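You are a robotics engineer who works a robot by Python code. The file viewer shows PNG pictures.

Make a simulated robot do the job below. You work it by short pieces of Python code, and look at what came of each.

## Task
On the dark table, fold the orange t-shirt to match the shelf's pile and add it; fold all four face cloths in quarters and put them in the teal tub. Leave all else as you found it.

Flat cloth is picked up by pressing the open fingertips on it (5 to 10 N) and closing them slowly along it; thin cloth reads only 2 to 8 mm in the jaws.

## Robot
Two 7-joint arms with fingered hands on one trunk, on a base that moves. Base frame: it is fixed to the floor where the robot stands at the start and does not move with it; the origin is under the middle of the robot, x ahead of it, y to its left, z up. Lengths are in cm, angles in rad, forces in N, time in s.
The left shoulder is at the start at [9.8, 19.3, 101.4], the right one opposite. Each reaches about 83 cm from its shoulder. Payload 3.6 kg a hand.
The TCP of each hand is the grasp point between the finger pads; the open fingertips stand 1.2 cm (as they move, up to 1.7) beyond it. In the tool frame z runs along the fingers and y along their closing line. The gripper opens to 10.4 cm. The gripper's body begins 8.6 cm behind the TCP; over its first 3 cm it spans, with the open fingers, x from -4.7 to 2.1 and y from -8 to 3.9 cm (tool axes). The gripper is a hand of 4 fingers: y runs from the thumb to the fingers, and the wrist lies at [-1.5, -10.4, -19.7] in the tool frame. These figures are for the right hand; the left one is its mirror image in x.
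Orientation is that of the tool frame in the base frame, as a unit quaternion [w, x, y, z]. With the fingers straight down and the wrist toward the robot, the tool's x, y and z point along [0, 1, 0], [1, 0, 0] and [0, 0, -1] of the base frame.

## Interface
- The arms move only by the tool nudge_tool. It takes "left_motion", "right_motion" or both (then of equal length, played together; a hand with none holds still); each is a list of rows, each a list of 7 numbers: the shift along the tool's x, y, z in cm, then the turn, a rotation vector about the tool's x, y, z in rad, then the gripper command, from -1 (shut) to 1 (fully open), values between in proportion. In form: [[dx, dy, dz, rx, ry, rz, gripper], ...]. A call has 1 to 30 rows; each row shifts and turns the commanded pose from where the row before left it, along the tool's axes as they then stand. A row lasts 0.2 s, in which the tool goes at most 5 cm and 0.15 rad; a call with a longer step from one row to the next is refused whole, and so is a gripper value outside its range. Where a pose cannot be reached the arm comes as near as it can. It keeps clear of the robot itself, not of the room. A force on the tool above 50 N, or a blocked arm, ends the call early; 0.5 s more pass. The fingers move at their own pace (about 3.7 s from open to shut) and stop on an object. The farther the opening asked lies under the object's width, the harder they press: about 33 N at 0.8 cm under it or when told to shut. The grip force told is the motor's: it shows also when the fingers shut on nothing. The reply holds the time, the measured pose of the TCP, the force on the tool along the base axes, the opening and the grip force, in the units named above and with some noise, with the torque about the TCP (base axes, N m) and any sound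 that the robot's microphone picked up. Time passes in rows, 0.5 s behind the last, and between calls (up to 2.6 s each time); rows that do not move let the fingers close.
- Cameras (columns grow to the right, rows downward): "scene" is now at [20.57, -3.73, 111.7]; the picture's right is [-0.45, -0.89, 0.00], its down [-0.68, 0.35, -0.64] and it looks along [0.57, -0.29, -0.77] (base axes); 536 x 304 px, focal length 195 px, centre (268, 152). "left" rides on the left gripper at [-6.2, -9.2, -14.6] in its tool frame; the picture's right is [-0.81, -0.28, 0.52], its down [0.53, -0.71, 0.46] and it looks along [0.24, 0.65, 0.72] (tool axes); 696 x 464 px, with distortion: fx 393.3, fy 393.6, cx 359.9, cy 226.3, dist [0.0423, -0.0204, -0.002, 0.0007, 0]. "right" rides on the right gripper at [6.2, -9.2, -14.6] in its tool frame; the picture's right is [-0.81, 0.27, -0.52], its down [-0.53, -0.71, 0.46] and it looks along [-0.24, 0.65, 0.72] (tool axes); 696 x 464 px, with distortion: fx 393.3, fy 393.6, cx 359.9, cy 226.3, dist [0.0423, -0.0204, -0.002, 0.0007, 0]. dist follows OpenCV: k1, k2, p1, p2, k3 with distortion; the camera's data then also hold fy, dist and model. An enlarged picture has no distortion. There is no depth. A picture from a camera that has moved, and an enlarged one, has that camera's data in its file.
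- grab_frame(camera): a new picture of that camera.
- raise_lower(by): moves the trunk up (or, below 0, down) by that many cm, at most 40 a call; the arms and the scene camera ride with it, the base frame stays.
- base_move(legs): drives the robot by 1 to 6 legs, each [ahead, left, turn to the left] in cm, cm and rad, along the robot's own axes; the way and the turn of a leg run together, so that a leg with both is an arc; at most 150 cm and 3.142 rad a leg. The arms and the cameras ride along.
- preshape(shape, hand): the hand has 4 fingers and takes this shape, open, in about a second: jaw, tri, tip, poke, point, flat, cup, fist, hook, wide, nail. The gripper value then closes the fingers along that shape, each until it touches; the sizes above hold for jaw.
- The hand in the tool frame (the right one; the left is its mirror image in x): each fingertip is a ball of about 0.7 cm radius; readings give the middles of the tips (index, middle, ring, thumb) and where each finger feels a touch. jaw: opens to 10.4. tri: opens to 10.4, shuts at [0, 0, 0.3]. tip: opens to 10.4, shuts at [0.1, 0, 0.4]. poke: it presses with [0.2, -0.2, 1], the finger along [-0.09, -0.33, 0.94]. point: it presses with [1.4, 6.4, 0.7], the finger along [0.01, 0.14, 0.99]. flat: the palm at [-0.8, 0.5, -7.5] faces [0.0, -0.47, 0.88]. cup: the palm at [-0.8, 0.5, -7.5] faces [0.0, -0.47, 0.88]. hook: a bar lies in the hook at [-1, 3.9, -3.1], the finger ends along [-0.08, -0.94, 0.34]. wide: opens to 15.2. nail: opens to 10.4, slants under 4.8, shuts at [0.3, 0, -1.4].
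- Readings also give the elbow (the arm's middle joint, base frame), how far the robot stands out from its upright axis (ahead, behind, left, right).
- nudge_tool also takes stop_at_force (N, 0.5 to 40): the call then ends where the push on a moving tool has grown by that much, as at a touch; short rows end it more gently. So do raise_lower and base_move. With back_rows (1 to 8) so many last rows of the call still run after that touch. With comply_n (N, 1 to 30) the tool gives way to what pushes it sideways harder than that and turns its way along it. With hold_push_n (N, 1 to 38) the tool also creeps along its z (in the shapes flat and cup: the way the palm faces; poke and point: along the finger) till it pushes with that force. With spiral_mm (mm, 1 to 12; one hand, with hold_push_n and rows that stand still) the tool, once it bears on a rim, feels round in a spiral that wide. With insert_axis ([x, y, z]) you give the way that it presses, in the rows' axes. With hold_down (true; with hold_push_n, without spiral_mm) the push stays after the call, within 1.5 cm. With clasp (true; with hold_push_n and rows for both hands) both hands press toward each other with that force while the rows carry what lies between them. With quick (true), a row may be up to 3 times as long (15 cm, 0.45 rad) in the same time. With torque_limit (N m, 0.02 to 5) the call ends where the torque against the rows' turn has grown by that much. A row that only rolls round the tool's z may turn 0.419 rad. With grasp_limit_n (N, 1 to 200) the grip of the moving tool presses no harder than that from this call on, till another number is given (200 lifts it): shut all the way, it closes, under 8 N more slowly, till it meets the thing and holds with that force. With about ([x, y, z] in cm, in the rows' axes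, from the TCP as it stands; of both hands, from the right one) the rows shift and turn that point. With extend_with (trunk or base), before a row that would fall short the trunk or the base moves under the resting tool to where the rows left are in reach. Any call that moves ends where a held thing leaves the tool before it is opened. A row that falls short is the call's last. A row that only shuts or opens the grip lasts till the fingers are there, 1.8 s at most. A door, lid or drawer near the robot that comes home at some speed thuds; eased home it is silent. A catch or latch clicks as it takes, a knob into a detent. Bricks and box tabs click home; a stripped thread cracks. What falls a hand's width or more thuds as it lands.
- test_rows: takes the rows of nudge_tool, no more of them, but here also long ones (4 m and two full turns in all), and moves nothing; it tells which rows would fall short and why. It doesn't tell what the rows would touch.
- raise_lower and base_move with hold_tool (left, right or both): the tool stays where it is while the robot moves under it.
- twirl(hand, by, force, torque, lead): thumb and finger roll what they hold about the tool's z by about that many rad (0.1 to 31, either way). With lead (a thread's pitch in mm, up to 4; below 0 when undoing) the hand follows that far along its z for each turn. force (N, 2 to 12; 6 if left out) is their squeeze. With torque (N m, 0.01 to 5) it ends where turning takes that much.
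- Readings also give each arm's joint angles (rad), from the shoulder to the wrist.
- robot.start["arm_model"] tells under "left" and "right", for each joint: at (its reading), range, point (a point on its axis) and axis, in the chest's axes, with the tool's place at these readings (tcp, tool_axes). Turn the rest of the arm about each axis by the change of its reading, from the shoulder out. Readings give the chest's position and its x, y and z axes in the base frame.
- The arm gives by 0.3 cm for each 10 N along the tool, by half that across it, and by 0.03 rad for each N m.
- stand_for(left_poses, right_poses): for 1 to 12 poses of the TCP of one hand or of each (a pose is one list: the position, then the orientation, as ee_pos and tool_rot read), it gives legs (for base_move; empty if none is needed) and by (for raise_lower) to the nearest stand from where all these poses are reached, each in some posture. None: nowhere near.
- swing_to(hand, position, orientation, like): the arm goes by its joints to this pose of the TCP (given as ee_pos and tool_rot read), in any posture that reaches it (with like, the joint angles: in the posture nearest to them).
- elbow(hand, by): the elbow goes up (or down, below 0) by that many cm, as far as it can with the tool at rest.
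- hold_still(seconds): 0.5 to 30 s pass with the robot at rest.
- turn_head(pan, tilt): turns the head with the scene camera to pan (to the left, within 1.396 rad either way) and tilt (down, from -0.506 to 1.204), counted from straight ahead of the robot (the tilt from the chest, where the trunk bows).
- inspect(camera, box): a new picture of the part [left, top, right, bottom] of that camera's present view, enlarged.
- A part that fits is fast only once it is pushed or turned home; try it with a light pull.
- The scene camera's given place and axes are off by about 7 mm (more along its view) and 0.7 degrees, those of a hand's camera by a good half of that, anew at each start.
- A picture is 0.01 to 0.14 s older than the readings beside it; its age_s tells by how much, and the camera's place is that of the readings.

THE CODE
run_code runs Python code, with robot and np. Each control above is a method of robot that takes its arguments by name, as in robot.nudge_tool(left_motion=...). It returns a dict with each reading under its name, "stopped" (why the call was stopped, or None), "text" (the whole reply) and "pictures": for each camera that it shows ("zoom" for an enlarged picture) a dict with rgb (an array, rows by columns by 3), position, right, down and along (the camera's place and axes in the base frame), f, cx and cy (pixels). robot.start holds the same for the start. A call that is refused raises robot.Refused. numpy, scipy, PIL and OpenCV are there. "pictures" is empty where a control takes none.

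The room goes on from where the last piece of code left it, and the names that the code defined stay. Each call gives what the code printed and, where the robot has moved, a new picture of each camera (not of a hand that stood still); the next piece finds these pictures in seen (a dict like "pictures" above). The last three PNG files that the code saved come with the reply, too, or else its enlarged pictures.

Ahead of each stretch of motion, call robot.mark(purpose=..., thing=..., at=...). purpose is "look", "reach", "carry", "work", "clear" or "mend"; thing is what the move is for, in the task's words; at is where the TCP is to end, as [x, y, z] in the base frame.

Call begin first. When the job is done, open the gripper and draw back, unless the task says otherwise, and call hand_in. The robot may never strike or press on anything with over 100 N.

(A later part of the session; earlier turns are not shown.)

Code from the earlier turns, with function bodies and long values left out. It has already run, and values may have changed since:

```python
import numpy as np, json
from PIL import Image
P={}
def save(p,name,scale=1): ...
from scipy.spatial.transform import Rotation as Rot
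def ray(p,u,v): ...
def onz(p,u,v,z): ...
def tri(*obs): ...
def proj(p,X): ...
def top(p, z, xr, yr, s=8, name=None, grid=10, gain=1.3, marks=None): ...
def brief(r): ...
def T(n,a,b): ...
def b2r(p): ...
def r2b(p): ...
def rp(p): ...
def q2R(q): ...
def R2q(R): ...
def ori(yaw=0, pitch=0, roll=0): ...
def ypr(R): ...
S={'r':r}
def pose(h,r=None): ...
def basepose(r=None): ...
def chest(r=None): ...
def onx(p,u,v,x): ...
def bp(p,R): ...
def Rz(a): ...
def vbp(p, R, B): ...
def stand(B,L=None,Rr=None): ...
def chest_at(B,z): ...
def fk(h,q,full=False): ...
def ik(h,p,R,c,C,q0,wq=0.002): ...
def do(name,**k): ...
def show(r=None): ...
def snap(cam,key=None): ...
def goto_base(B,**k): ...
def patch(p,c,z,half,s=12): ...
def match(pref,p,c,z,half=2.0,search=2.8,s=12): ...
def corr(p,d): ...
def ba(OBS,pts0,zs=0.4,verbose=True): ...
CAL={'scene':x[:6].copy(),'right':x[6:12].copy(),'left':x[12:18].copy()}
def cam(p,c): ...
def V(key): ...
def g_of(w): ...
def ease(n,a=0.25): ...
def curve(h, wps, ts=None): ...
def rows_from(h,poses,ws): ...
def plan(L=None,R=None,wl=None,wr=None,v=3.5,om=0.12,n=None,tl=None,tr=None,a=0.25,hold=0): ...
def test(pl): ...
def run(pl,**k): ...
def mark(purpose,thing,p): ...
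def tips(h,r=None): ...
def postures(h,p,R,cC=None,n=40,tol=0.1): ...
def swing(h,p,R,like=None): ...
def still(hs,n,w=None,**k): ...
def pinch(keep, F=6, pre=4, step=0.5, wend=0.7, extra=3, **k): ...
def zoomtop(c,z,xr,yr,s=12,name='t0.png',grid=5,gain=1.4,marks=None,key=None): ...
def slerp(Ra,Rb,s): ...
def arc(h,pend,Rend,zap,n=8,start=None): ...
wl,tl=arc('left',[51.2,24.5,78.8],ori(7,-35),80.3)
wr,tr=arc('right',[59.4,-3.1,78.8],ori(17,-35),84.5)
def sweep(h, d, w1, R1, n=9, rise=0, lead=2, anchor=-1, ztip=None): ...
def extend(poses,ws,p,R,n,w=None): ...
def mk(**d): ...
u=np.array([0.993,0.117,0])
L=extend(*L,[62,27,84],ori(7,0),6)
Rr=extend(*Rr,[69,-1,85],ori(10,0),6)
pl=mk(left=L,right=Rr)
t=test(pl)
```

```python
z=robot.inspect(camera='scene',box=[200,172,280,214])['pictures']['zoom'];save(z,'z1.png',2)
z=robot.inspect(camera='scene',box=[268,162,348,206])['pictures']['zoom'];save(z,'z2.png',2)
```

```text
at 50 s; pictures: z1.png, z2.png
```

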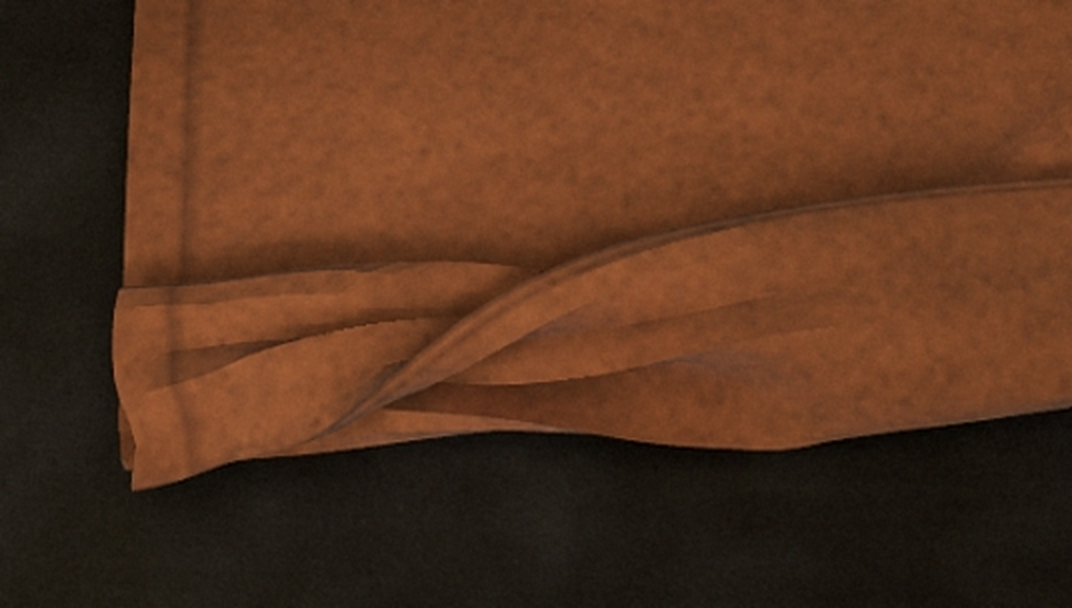

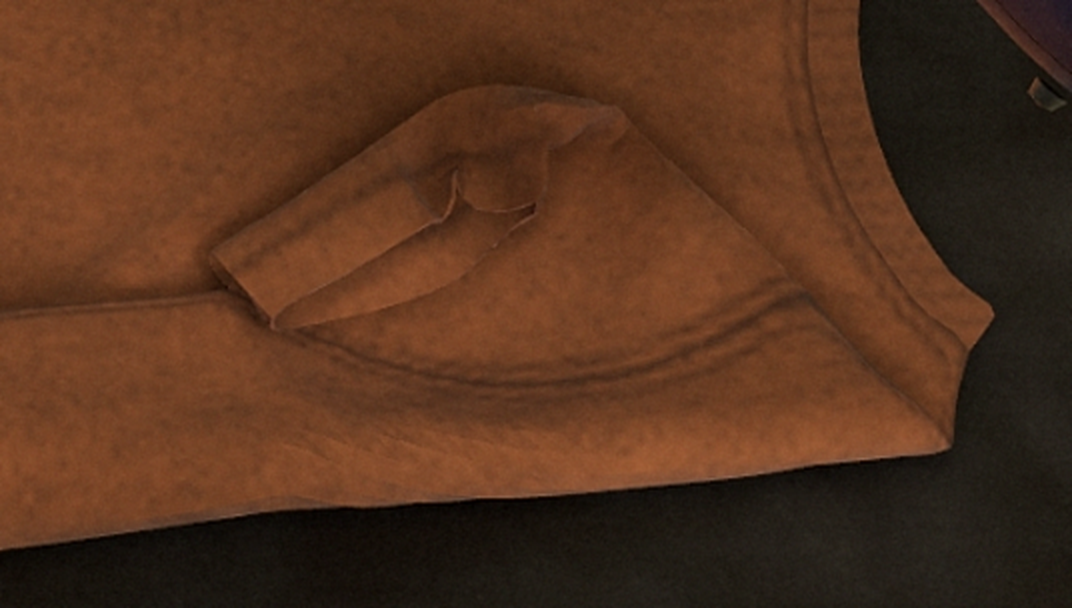

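```python
def zoom(c,box,key=None,name=None,scale=1.5):
    raw=rp(snap(c));p=corr(raw,CAL[c]);zz=robot.inspect(camera=c,box=[int(b) for b in box])['pictures']['zoom']
    A=np.array([raw['right'],raw['down'],raw['along']]).T;A2=np.array([p['right'],p['down'],p['along']]).T;M=A2@np.linalg.inv(A)
    zc=rp(zz);zc['position']=zc['position']+p['position']-raw['position']
    for k in ('right','down','along'): zc[k]=M@zc[k]
    if key: Z[key]=zc
    if name: save(zc,name,scale)
    return zc
Z={}
zoom('scene',[200,172,280,214],'a');zoom('scene',[268,162,348,206],'b')
mark('mend','orange t-shirt',[50,25.5,80])
pl=plan(L=[([49.5,25.6,80],ori(7,12))],R=[([53.8,-3.8,80.5],ori(22,0))],wl=7.0,wr=1.3);t=test(pl)
if 'short' not in t:
    run(pl);show()
    zoom('left',[300,230,600,440],'c','z1.png',1.4);zoom('right',[170,150,470,380],'d','z2.png',1.4)
```

```text
test(6 rows): every row is in reach
left fingertips at the last pose, as now bent (base frame): [[57.9, 3.7, 80.2], [58.4, 5.3, 80.1], [58.7, 7.0, 80.5], [52.9, 5.8, 79.1]]
right fingertips at the last pose, as now bent (base frame): [[51.1, -23.2, 80.1], [51.1, -24.9, 80.1], [51.2, -26.5, 80.4], [45.6, -23.8, 80.2]]
L [49.53 25.47 80.02] ypr [ 7.2 11.8 -0.3] F [0.2 0.3 0. ] w 7.05 g 0.0 q [ 0.1   0.64 -0.58  2.16 -0.36 -1.09  1.08]
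R [53.84 -3.85 80.43] ypr [22.1  0.2 -0.5] F [0.  0.  0.2] w 1.22 g 0.0 q [ 0.62  0.77 -0.91  2.    0.3  -1.02  0.67]
t 51.2 base [12.659  8.134  0.004] chest [ 15.5   8.1 126.2] out [47.0, 26.0, 44.0, 47.0]
  >> left joints allow a turn about the tool's z of: [5.236, -1.047]
  >> right joints allow a turn about the tool's z of: [2.269, -3.84]
at 51 s; pictures: scene, right, left, z1.png, z2.png
```

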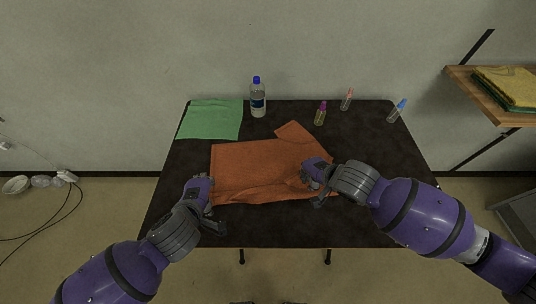

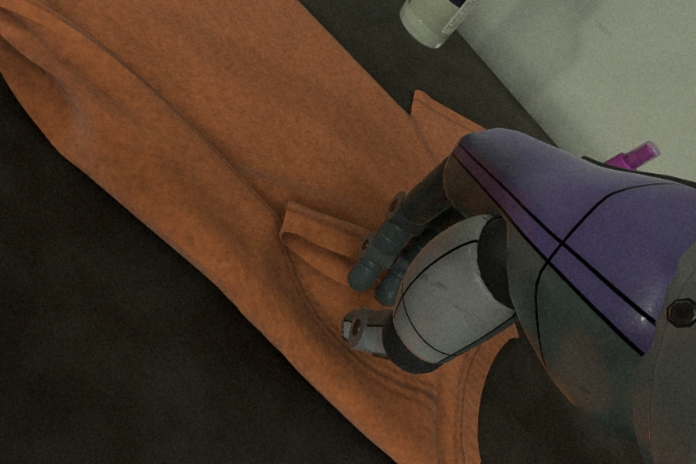

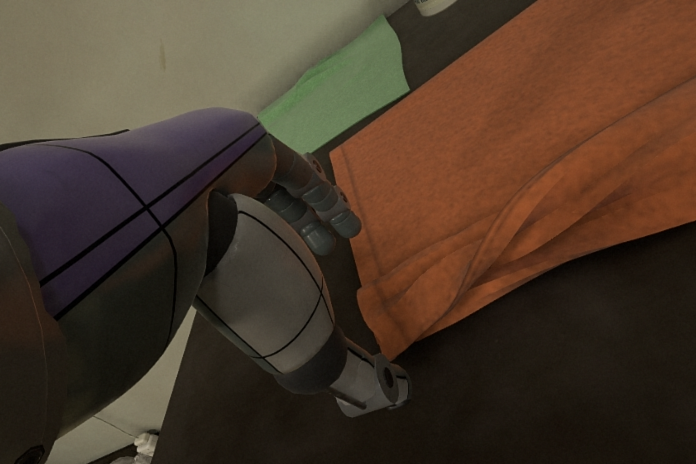

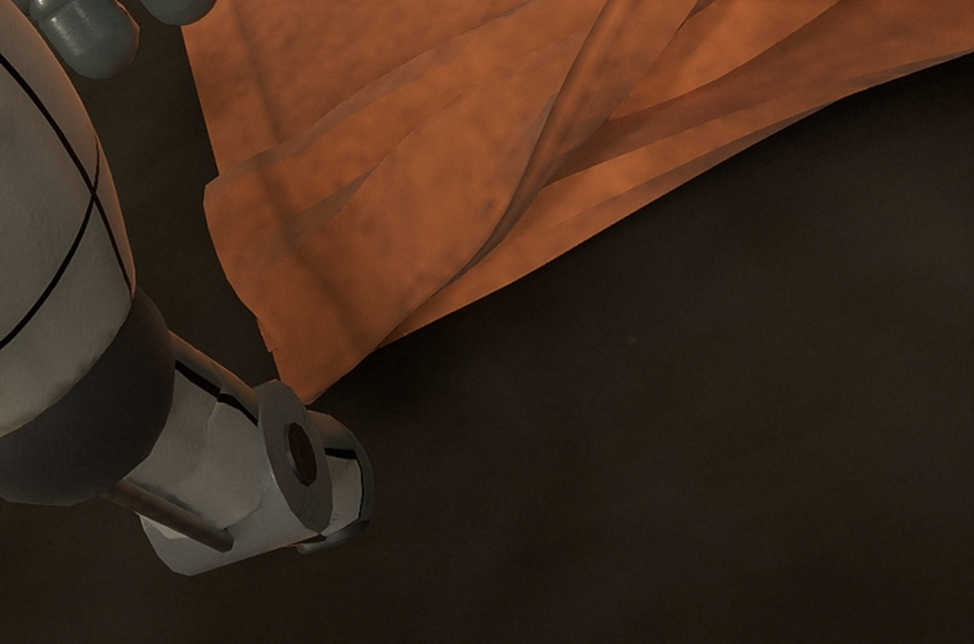

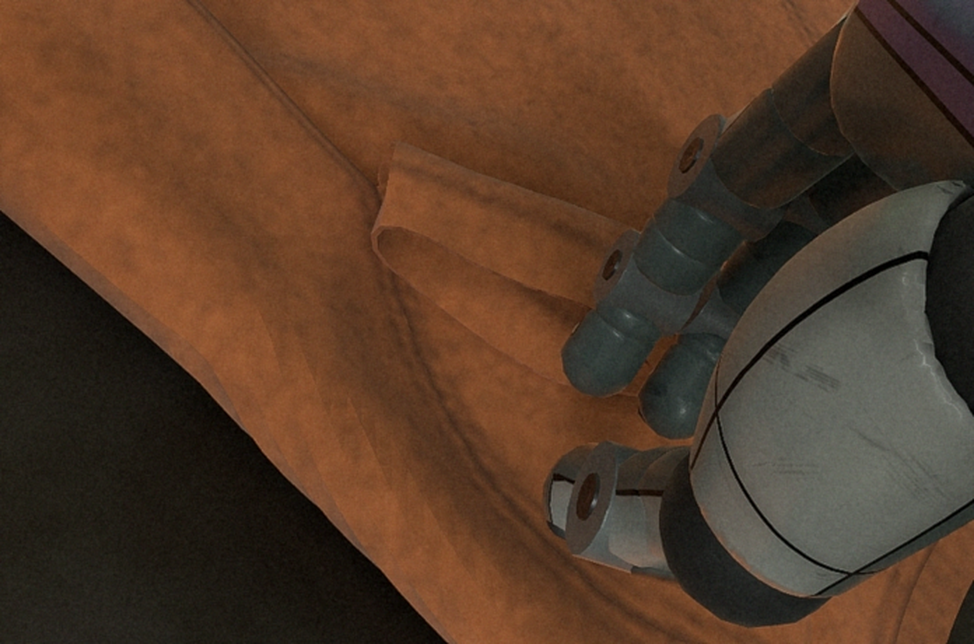

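```python
def T2(n,*obs):
    X,e=tri(*[(Z[k],u/s,v/s) for k,u,v,s in obs]);print(n,X,e);return X
T2('hem crest',('a',118,290,2),('c',205,187,1.4))
T2('hem lower corner',('a',124,468,2),('c',268,350,1.4))
T2('hem crest stitch',('a',172,300,2),('c',272,180,1.4))
T2('edge twist',('a',310,440,2),('c',440,290,1.4))
T2('cuff crest',('b',211,260,2),('d',396,144,1.4))
T2('cuff corner',('b',275,327,2),('d',374,240,1.4))
print(onz(Z['a'],66,245,75.6),onz(Z['a'],66,245,76.2))
print(tips('left'),tips('right'))
```

```text
hem crest [52.19 26.93 77.46] [0.01, 0.01]
hem lower corner [47.51 25.44 78.75] [0.19, 0.19]
hem crest stitch [52.18 25.83 76.89] [0.03, 0.03]
edge twist [48.28 22.37 77.74] [0.58, 0.58]
cuff crest [56.58  2.97 77.07] [0.09, 0.09]
cuff corner [54.76  1.54 76.97] [0.0, 0.0]
[48.025 26.313 75.6  ] [47.812 26.126 76.2  ]
[[53.797 25.413 80.551]
 [53.541 27.033 80.502]
 [53.198 28.745 80.856]
 [45.513 24.971 78.786]] [[54.839 -2.771 80.048]
 [55.545 -4.374 80.013]
 [56.343 -5.784 80.338]
 [52.563 -4.396 80.206]]
at 51 s; pictures: none, as the robot has not moved
```

```python
def at_tip(h,k,p,R):
    return np.asarray(p,float)-R@np.array(S['r'][h+'_fingertips'][k])
RL=ori(7,12);RR=ori(22,0)
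wl=[(at_tip('left',3,[46.6,25.0,76.8],RL),RL),(at_tip('left',3,[48.5,25.1,76.55],RL),RL),(at_tip('left',3,[54,25.7,76.55],RL),RL)]
wr=[([54.2,-3.2,77.5],RR),([55.5,-2.6,77.0],RR),([60.5,-0.8,77.0],RR)]
mark('work','orange t-shirt',[60.5,-0.8,77])
run(plan(L=wl,R=wr,v=1.0,tl=[0.3,0.48,1],tr=[0.3,0.48,1]));show()
zoom('left',[250,130,600,400],'c','z1.png',1.4);zoom('right',[170,150,470,380],'d','z2.png',1.4)
zoomtop('scene',75.5,(40,90),(-22,34),15);
```

```text
L [58.03 26.28 77.78] ypr [ 7.1 12.2  0.2] F [-0.1  0.1  0. ] w 7.07 g 0.1 q [ 0.34  0.56 -0.6   1.87 -0.24 -0.99  1.01]
R [60.44 -0.81 77.03] ypr [22.1 -0.3  0.2] F [-0.2  0.  -0.1] w 1.12 g 0.1 q [ 0.76  0.56 -0.94  1.66  0.36 -0.92  0.55]
t 54.8 base [12.659  8.134  0.004] chest [ 15.5   8.1 126.2] out [53.0, 26.0, 42.0, 42.0]
  >> left joints allow a turn about the tool's z of: [1.222, -3.316]
  >> right joints allow a turn about the tool's z of: [2.618, -2.094]
at 55 s; pictures: scene, right, left, z1.png, z2.png, t0.png
```

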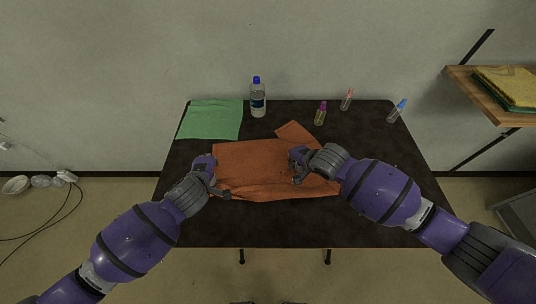

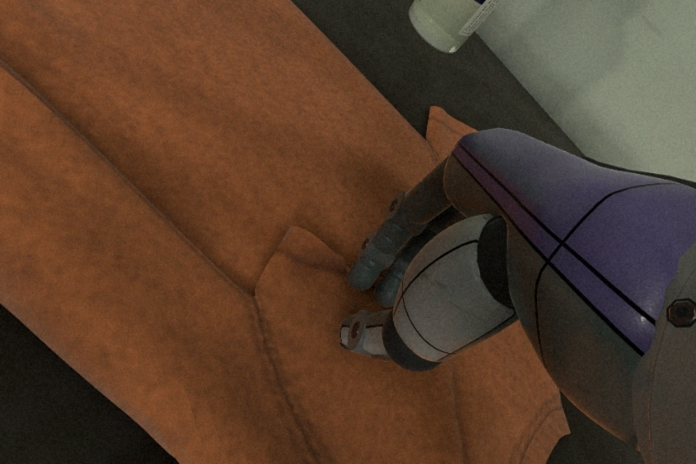

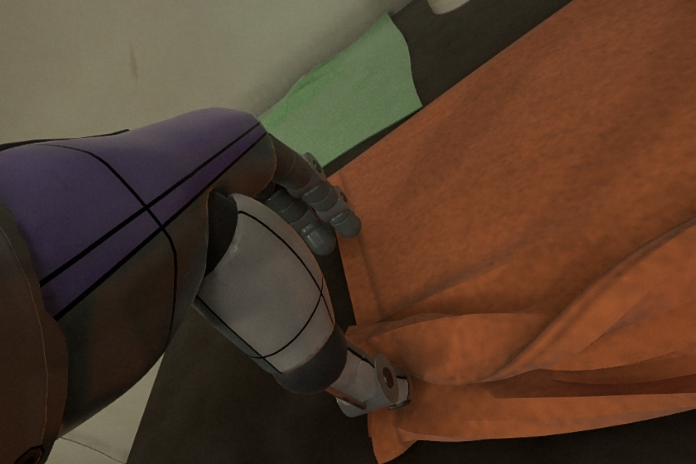

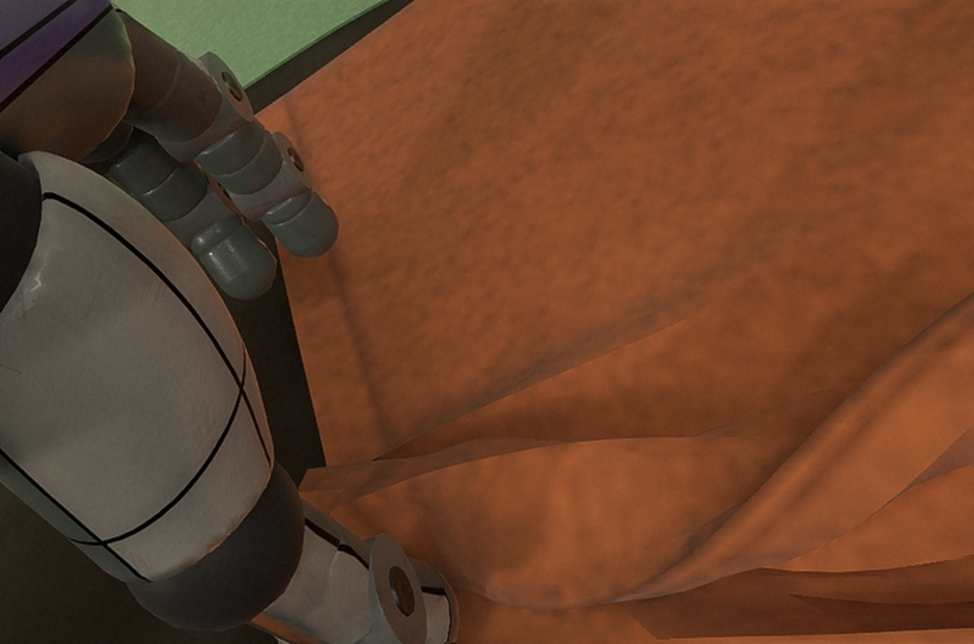

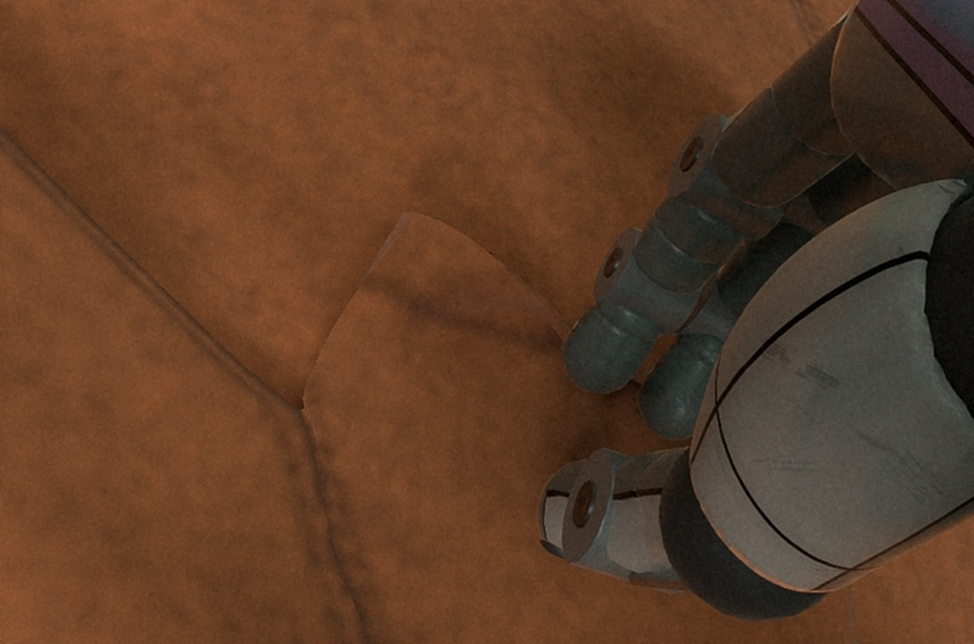

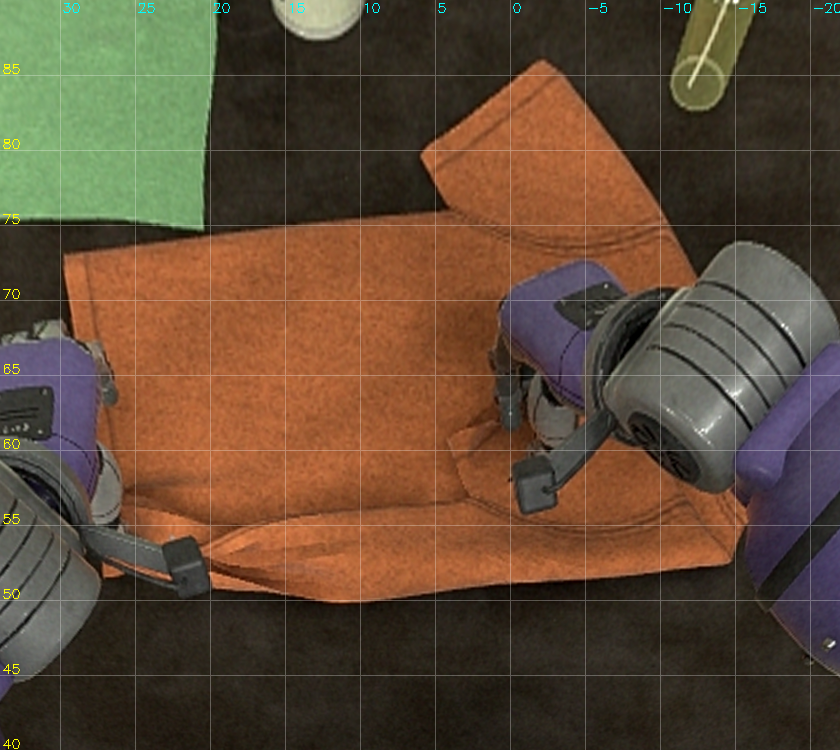

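```python
zoom('left',[300,290,560,464],'c','z1.png',1.4);zoom('scene',[200,168,280,212],'a','z2.png',2);
```

```text
at 55 s; pictures: z1.png, z2.png
```

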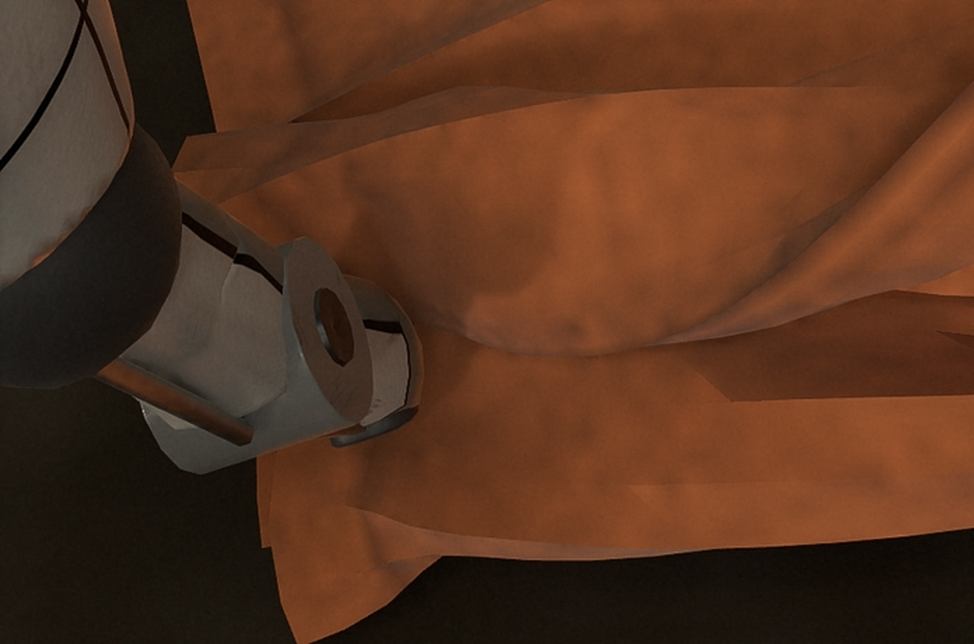

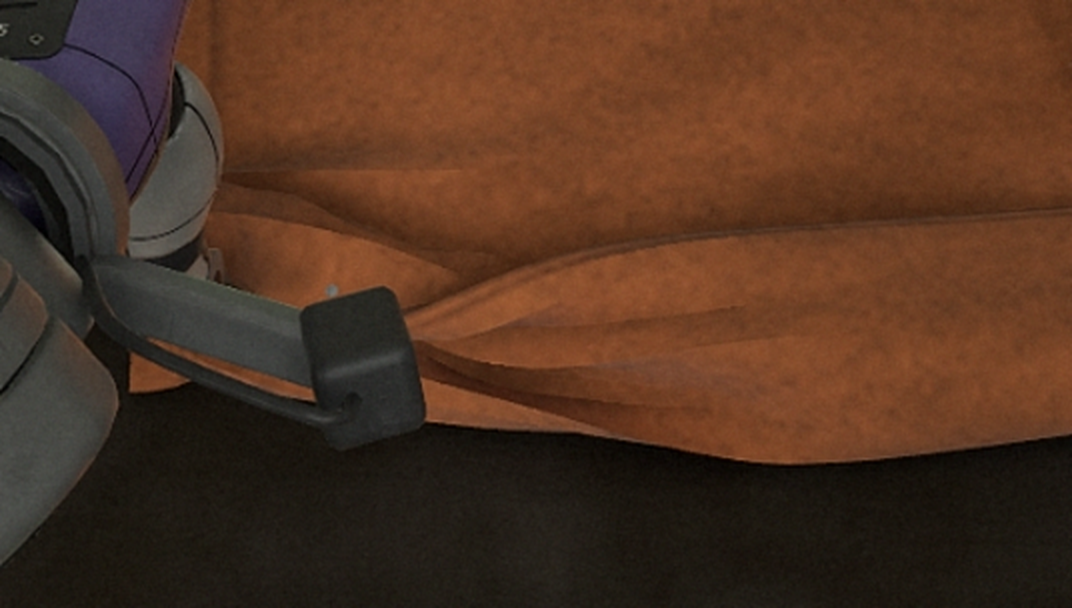

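```python
wl=[(at_tip('left',3,[55.5,25.9,76.9],RL),RL),(at_tip('left',3,[61,26.5,76.9],RL),RL),([68.5,27.5,82],ori(7,8))]
wr=[([62,-0.4,77.0],RR),([66.5,0.3,77.0],RR),([72,0,83],ori(12,0))]
run(plan(L=wl,R=wr,v=1.4,tl=[0.15,0.6,1],tr=[0.15,0.6,1]));show()
zoom('scene',[200,160,280,208],'a','z2.png',2)
zoomtop('scene',75.5,(40,90),(-22,34),15);
```

```text
L [68.47 27.45 81.98] ypr [ 7.2  8.1 -0.2] F [-0.   0.3 -0.1] w 7.07 g 0.0 q [ 0.7   0.51 -0.62  1.62  0.09 -1.05  0.81]
R [72.04  0.02 83.05] ypr [12.2  0.1  0.3] F [-0.1 -0.2  0. ] w 1.12 g 0.1 q [ 1.04  0.37 -0.89  1.34  0.43 -1.02  0.55]
t 59.3 base [12.659  8.134  0.004] chest [ 15.5   8.1 126.2] out [65.0, 26.0, 41.0, 36.0]
  >> left joints allow a turn about the tool's z of: [2.269, -2.269]
  >> right joints allow a turn about the tool's z of: [1.571, -1.222]
at 59 s; pictures: scene, right, left, z2.png, t0.png
```

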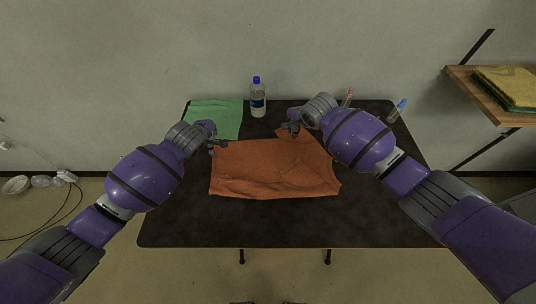

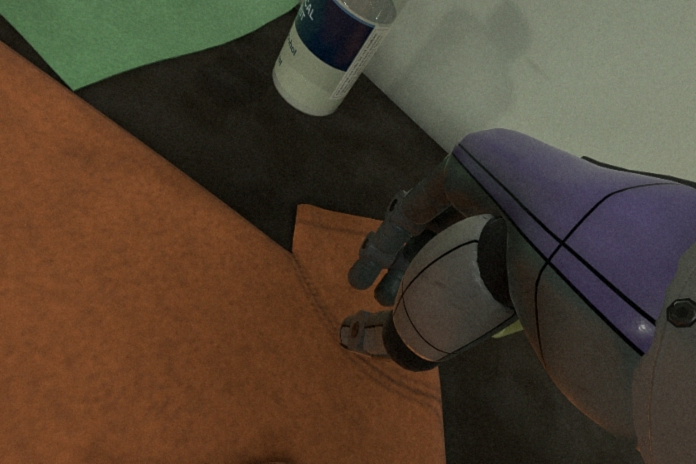

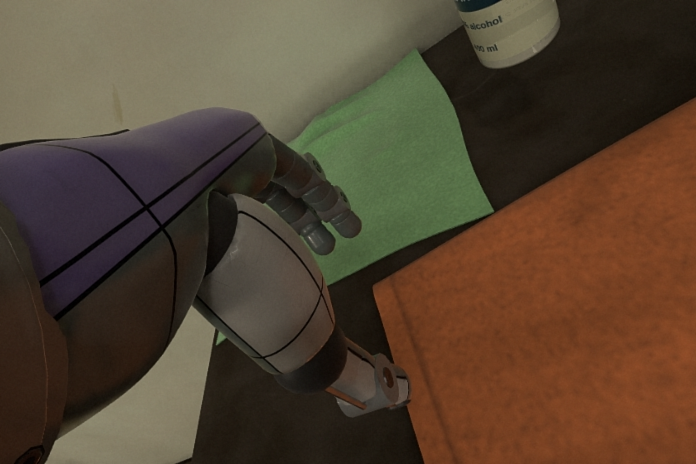

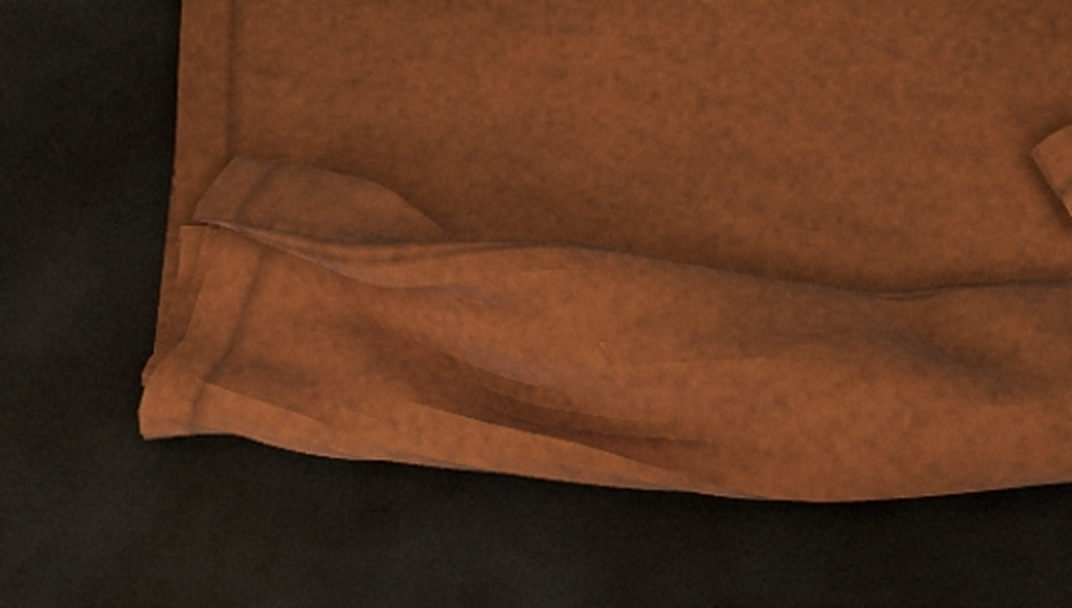

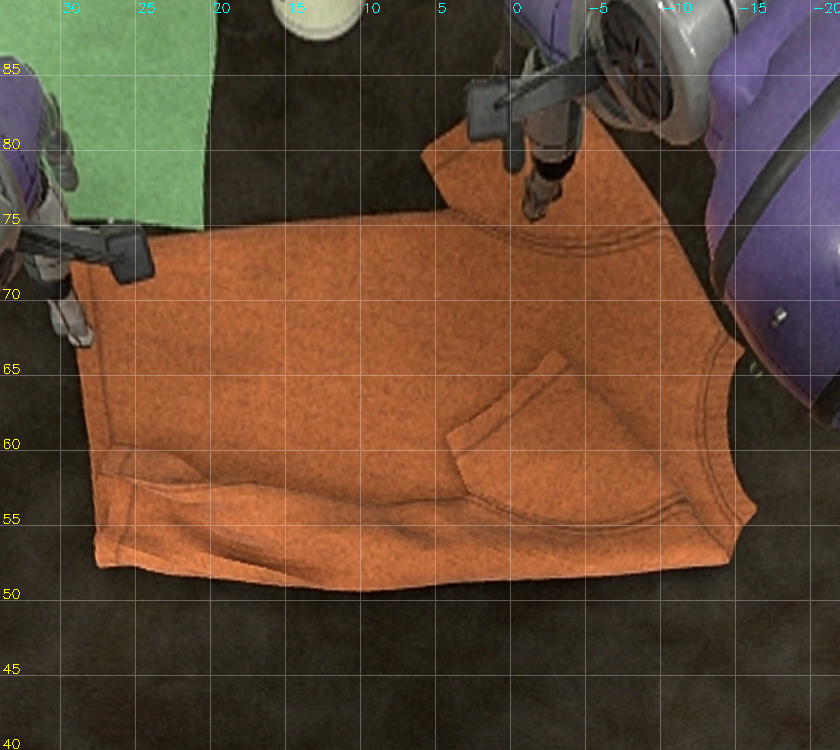

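```python
mark('reach','orange t-shirt',[81,-1.6,76.3])
do('raise_lower',by=-8,hold_tool='both');show()
pl=plan(L=[([71.2,27.1,79],ori(6,1))],R=[([81,-1.6,79],ori(22,1))],wl=3.3,wr=4.0,n=7);t=test(pl)
if 'short' not in t:
    run(pl);show()
    a=top(cam(snap('left'),'left'),75.3,(62,82),(18,38),24,grid=2,marks=list(tips('left')),gain=1.6)
    b=top(cam(snap('right'),'right'),75.3,(70,90),(-10,10),24,grid=2,marks=list(tips('right')),gain=1.6)
    Image.fromarray(np.hstack([a,b])).save('t0.png');print(tips('left'),tips('right'))
```

```text
L [68.48 27.48 82.11] ypr [ 7.2  8.1 -0.2] F [ 0.   0.2 -0.1] w 7.07 g 0.1 q [ 0.88  0.59 -0.54  1.93  0.18 -1.33  0.78]
R [72.04 -0.01 83.13] ypr [12.2  0.1  0.2] F [-0.1 -0.   0. ] w 1.12 g 0.2 q [ 1.23  0.45 -0.82  1.66  0.48 -1.31  0.59]
t 61.2 base [12.659  8.134  0.004] chest [ 18.3   8.1 117.7] out [65.0, 26.0, 43.0, 38.0]
test(7 rows): every row is in reach
left fingertips at the last pose, as now bent (base frame): [[80.0, -3.5, 78.5], [80.5, -1.9, 78.5], [80.9, -0.2, 78.9], [72.0, -0.5, 78.5]]
right fingertips at the last pose, as now bent (base frame): [[75.8, -31.4, 78.5], [75.8, -33.1, 78.5], [75.9, -34.7, 78.8], [73.0, -32.0, 78.6]]
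L [71.18 27.06 78.87] ypr [6.  0.9 0. ] F [-0.   0.3 -0.1] w 3.17 g 0.2 q [ 0.99  0.51 -0.57  1.69  0.28 -1.31  0.68]
R [81.   -1.53 78.91] ypr [22.  1.  0.] F [ 0.   0.  -0.2] w 3.87 g 0.1 q [ 1.39  0.3  -0.82  1.05  0.7  -0.96  0.12]
t 63.1 base [12.65   8.131  0.004] chest [ 18.3   8.1 117.7] out [75.0, 26.0, 41.0, 34.0]
  >> left joints allow a turn about the tool's z of: [2.094, -2.094]
  >> right joints allow a turn about the tool's z of: [1.396, -0.698]
[[73.549 26.686 78.456]
 [73.332 28.352 78.496]
 [73.247 30.153 78.909]
 [68.742 26.782 78.442]] [[83.295  0.11  78.567]
 [83.949 -1.567 78.606]
 [84.563 -3.099 78.826]
 [78.426 -2.575 78.503]]
at 63 s; pictures: scene, right, left, t0.png
```

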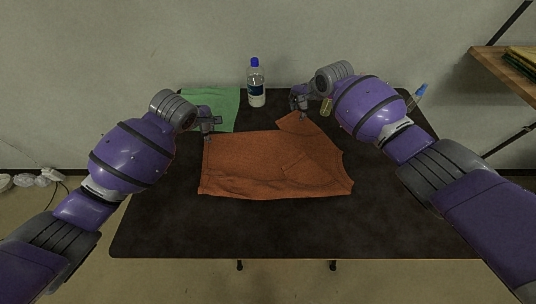

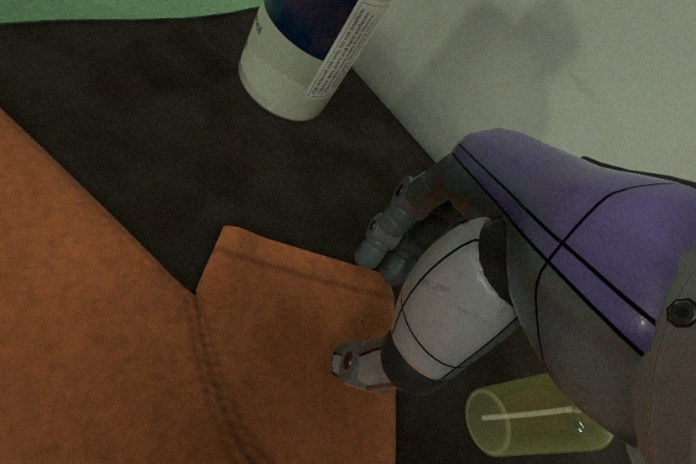

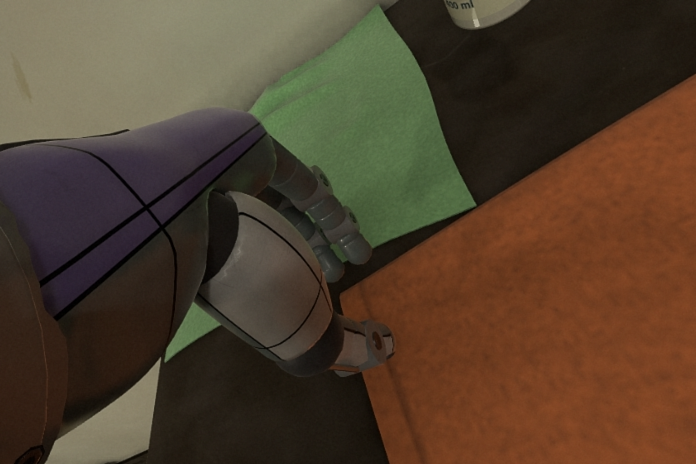

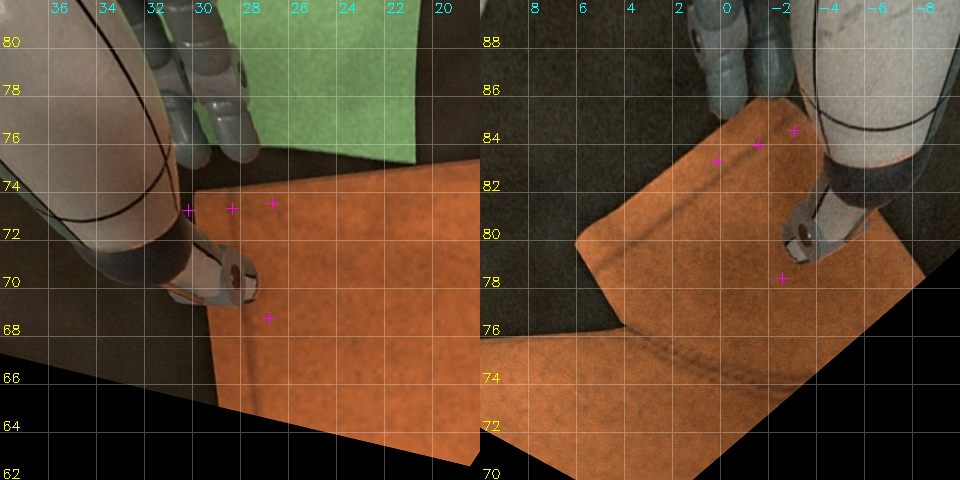

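```python
run(plan(L=[([71.7,27.2,76.8],ori(6,1))],R=[([81.1,-1.5,76.8],ori(22,1))],v=1.2))
r=pinch({'left':-1,'right':-1},F=8,pre=4,step=0.45,grasp_limit_n=15);show();print(r['left_fingertips'],r['right_fingertips'])
zoom('left',[250,200,500,400],'c','z1.png',1.2);zoom('right',[200,180,460,400],'d','z2.png',1.2)
zoomtop('scene',75.5,(40,90),(-22,34),15);
```

```text
L [70.53 27.12 76.18] ypr [ 6.   1.6 -0.2] F [1.4 0.3 8.8] w 0.83 g 15.3 q [ 0.93  0.5  -0.57  1.66  0.24 -1.23  0.69]
R [79.78 -2.04 76.15] ypr [22.   1.6  0. ] F [0.8 1.1 8.7] w 1.04 g 14.8 q [ 1.32  0.32 -0.82  1.07  0.68 -0.9   0.12]
t 67.4 base [12.659  8.134  0.004] chest [ 18.1   8.1 117.7] out [72.0, 26.0, 41.0, 35.0]
  >> left_mean force: [1.57, -0.19, 8.56]
  >> right_mean force: [1.2, -0.04, 8.7]
  >> left joints allow a turn about the tool's z of: [2.094, -2.094]
  >> right joints allow a turn about the tool's z of: [1.396, -0.698]
[[-0.54, 1.09, 0.23], [1.12, 0.77, 0.3], [2.71, 0.58, -0.03], [-0.26, -0.31, 0.0]] [[0.55, 1.23, 0.31], [-1.06, 1.13, 0.39], [-2.71, 0.8, -0.01], [0.16, -0.43, 0.01]]
at 68 s; pictures: scene, right, left, z1.png, z2.png, t0.png
```

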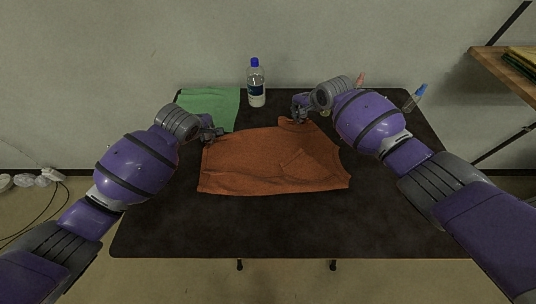

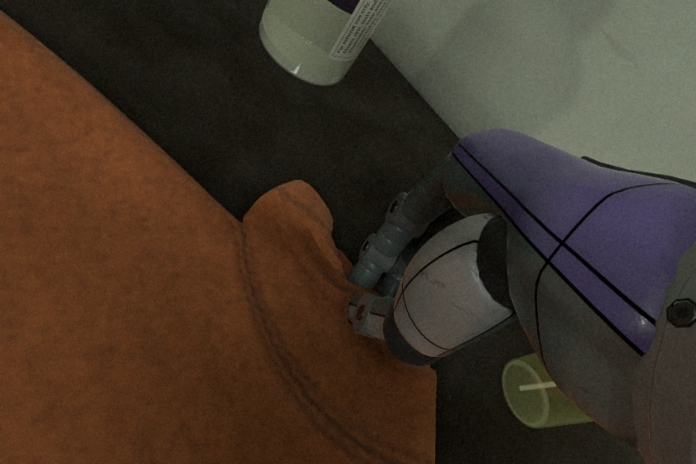

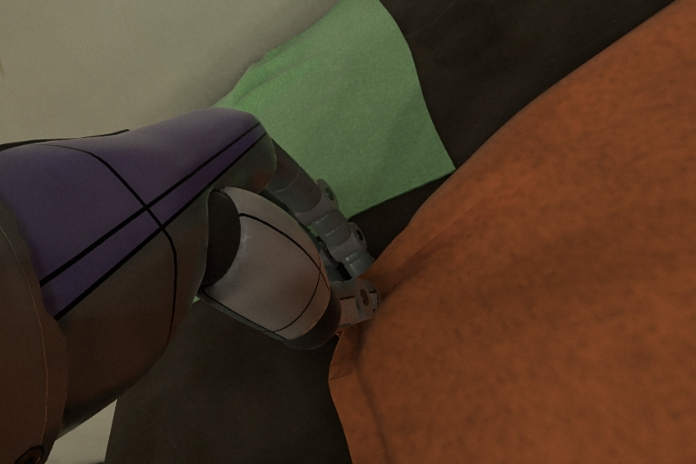

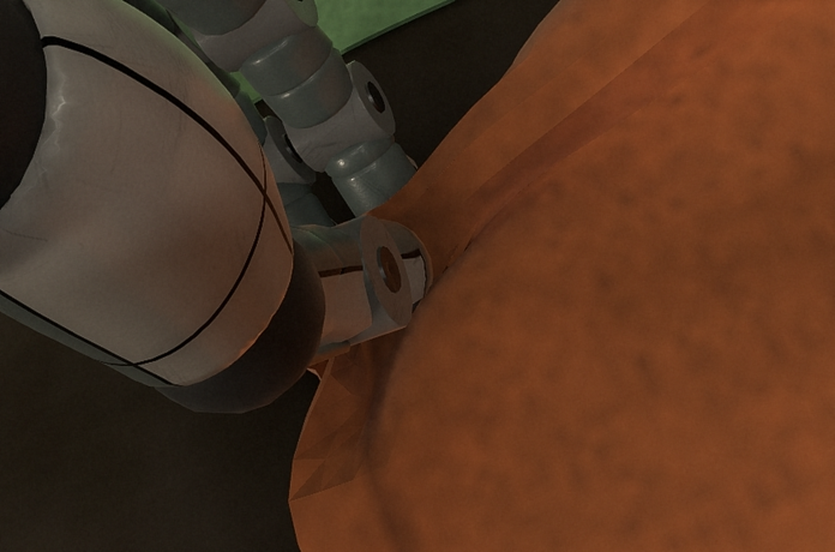

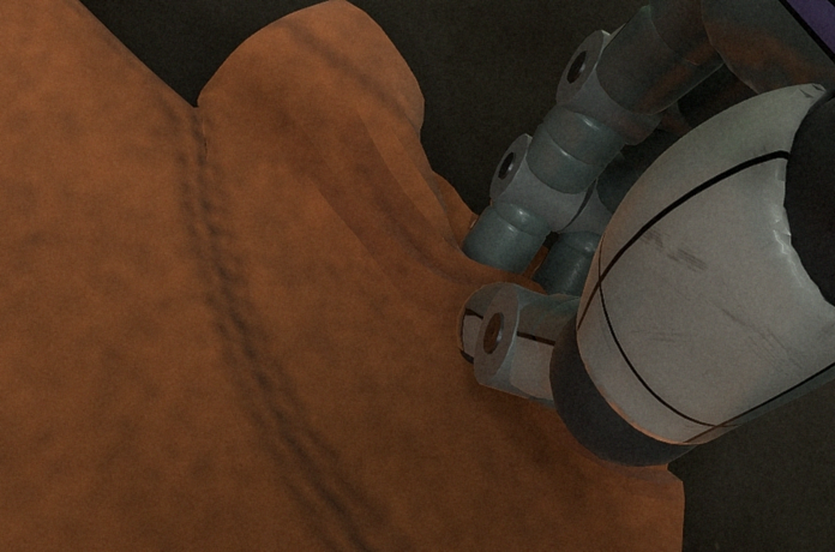

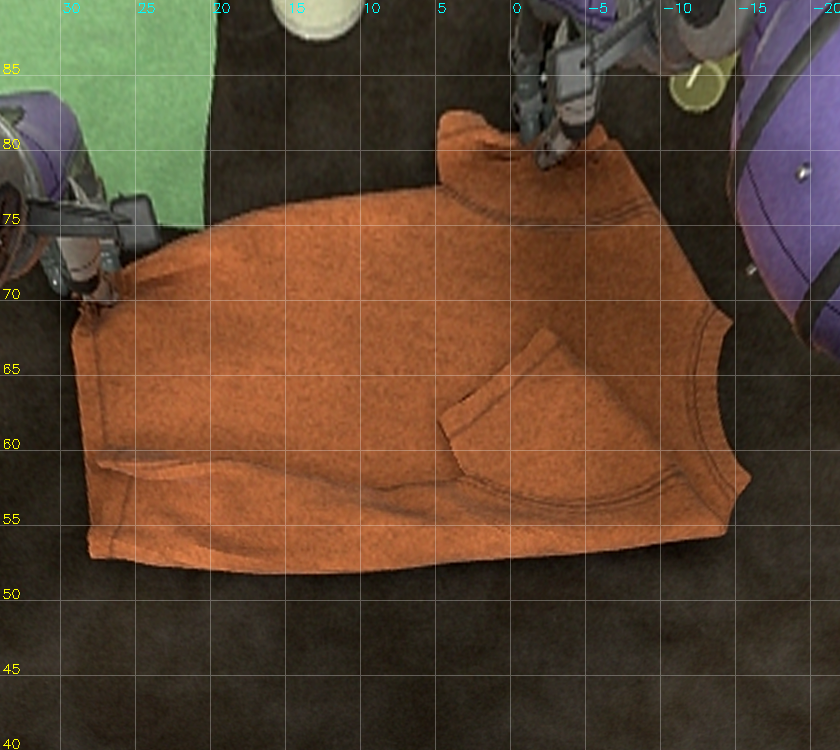

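```python
wl,tl=arc('left',[63.2,26.3,78.0],ori(6,35),80.3)
wr,tr=arc('right',[63.1,-4.05,78.6],ori(-5,35),84.3)
pl=plan(L=wl,R=wr,tl=tl,tr=tr,n=18)
t=test(pl)
if 'short' not in t:
    mark('work','orange t-shirt',[63.1,-4.05,78.6])
    run(pl);show()
    zoomtop('scene',75.5,(40,90),(-22,34),15)
```

```text
test(18 rows): every row is in reach
left fingertips at the last pose, as now bent (base frame): [[69.2, -0.3, 77.9], [69.4, 1.4, 77.8], [69.6, 3.2, 77.9], [68.0, 0.5, 77.4]]
right fingertips at the last pose, as now bent (base frame): [[58.0, -27.6, 78.6], [57.1, -29.0, 78.5], [56.1, -30.3, 78.6], [56.5, -27.3, 77.9]]
L [63.04 26.31 77.6 ] ypr [ 5.6 34.1 -0.1] F [ 0.1  0.3 -0.2] w 0.44 g 15.4 q [ 0.38  0.54 -0.5   2.02 -0.65 -0.82  1.16]
R [62.92 -4.18 78.1 ] ypr [-4.8 34.7 -0.5] F [-1.  -1.7  1.4] w 0.81 g 15.0 q [ 0.48  0.47 -0.68  2.01 -0.74 -0.96  1.19]
t 71.9 base [12.659  8.134  0.004] chest [ 18.3   8.1 117.6] out [53.0, 26.0, 41.0, 39.0]
  >> left joints allow a turn about the tool's z of: [1.745, -1.571]
  >> right joints allow a turn about the tool's z of: [1.571, -5.411]
at 72 s; pictures: scene, right, left, t0.png
```

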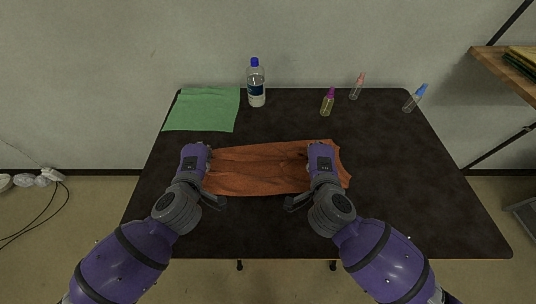

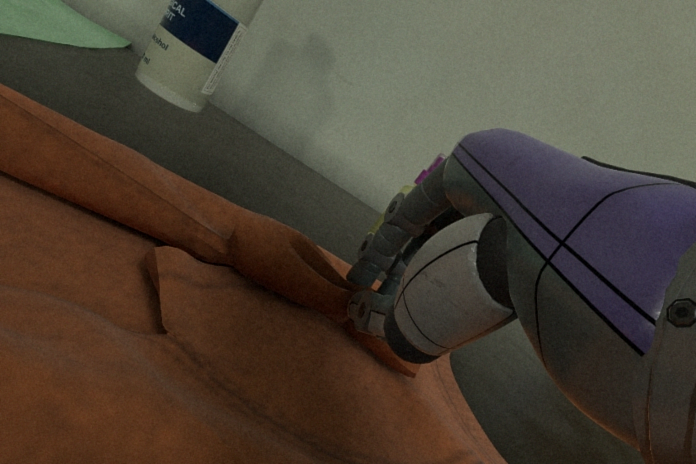

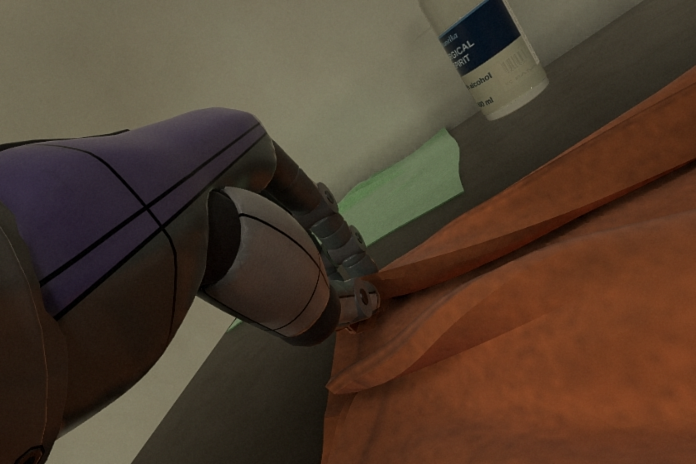

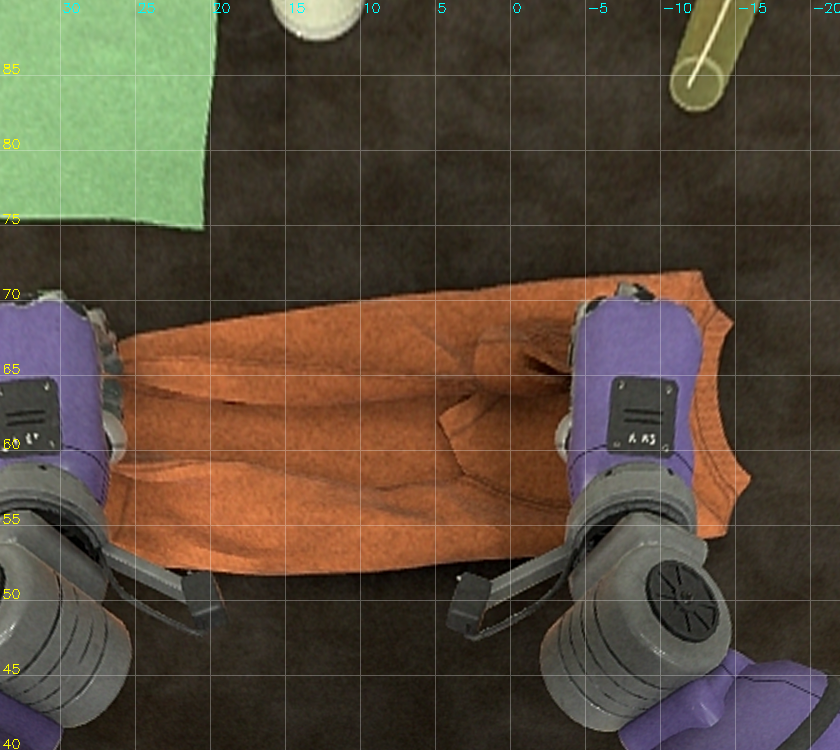

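```python
L=sweep('left',[1.8,0.2,2.0],3.2,ori(6,0),n=9,lead=3,anchor=1);Rr=sweep('right',[3.8,0.4,1.8],3.2,ori(0,0),n=9,lead=3,anchor=1)
pl=mk(left=L,right=Rr);t=test(pl)
if 'short' not in t:
    run(pl);show();print(tips('left'),tips('right'))
    zoom('left',[280,150,600,400],'c','z1.png',1.3);zoom('right',[150,150,470,400],'d','z2.png',1.3)
    zoomtop('scene',75.8,(40,90),(-22,34),15)
```

```text
test(9 rows): every row is in reach
left fingertips at the last pose, as now bent (base frame): [[69.7, -0.3, 79.7], [69.7, 1.3, 79.8], [69.9, 3.1, 80.1], [68.4, 0.5, 80.0]]
right fingertips at the last pose, as now bent (base frame): [[60.5, -28.1, 80.2], [59.6, -29.6, 80.3], [58.7, -31.0, 80.6], [59.0, -28.0, 80.6]]
L [63.5  26.32 80.13] ypr [6.  0.1 0.2] F [0.3 0.4 0. ] w 3.09 g 0.1 q [ 0.8   0.58 -0.52  2.01  0.24 -1.46  0.75]
R [65.47 -3.84 80.65] ypr [-0.2 -0.3  0.2] F [-0.1 -0.2  0.2] w 2.99 g 0.0 q [ 0.91  0.44 -0.61  1.92  0.22 -1.48  0.69]
t 74.5 base [12.659  8.134  0.004] chest [ 18.3   8.1 117.7] out [59.0, 26.0, 43.0, 38.0]
  >> left joints allow a turn about the tool's z of: [3.84, -1.745]
  >> right joints allow a turn about the tool's z of: [1.571, -3.665]
[[65.873 25.962 79.774]
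 [65.601 27.693 79.699]
 [65.513 29.372 80.125]
 [61.151 26.017 79.844]] [[67.753 -3.327 80.23 ]
 [67.759 -4.918 80.275]
 [67.877 -6.639 80.619]
 [63.063 -3.805 80.372]]
at 75 s; pictures: scene, right, left, z1.png, z2.png, t0.png
```

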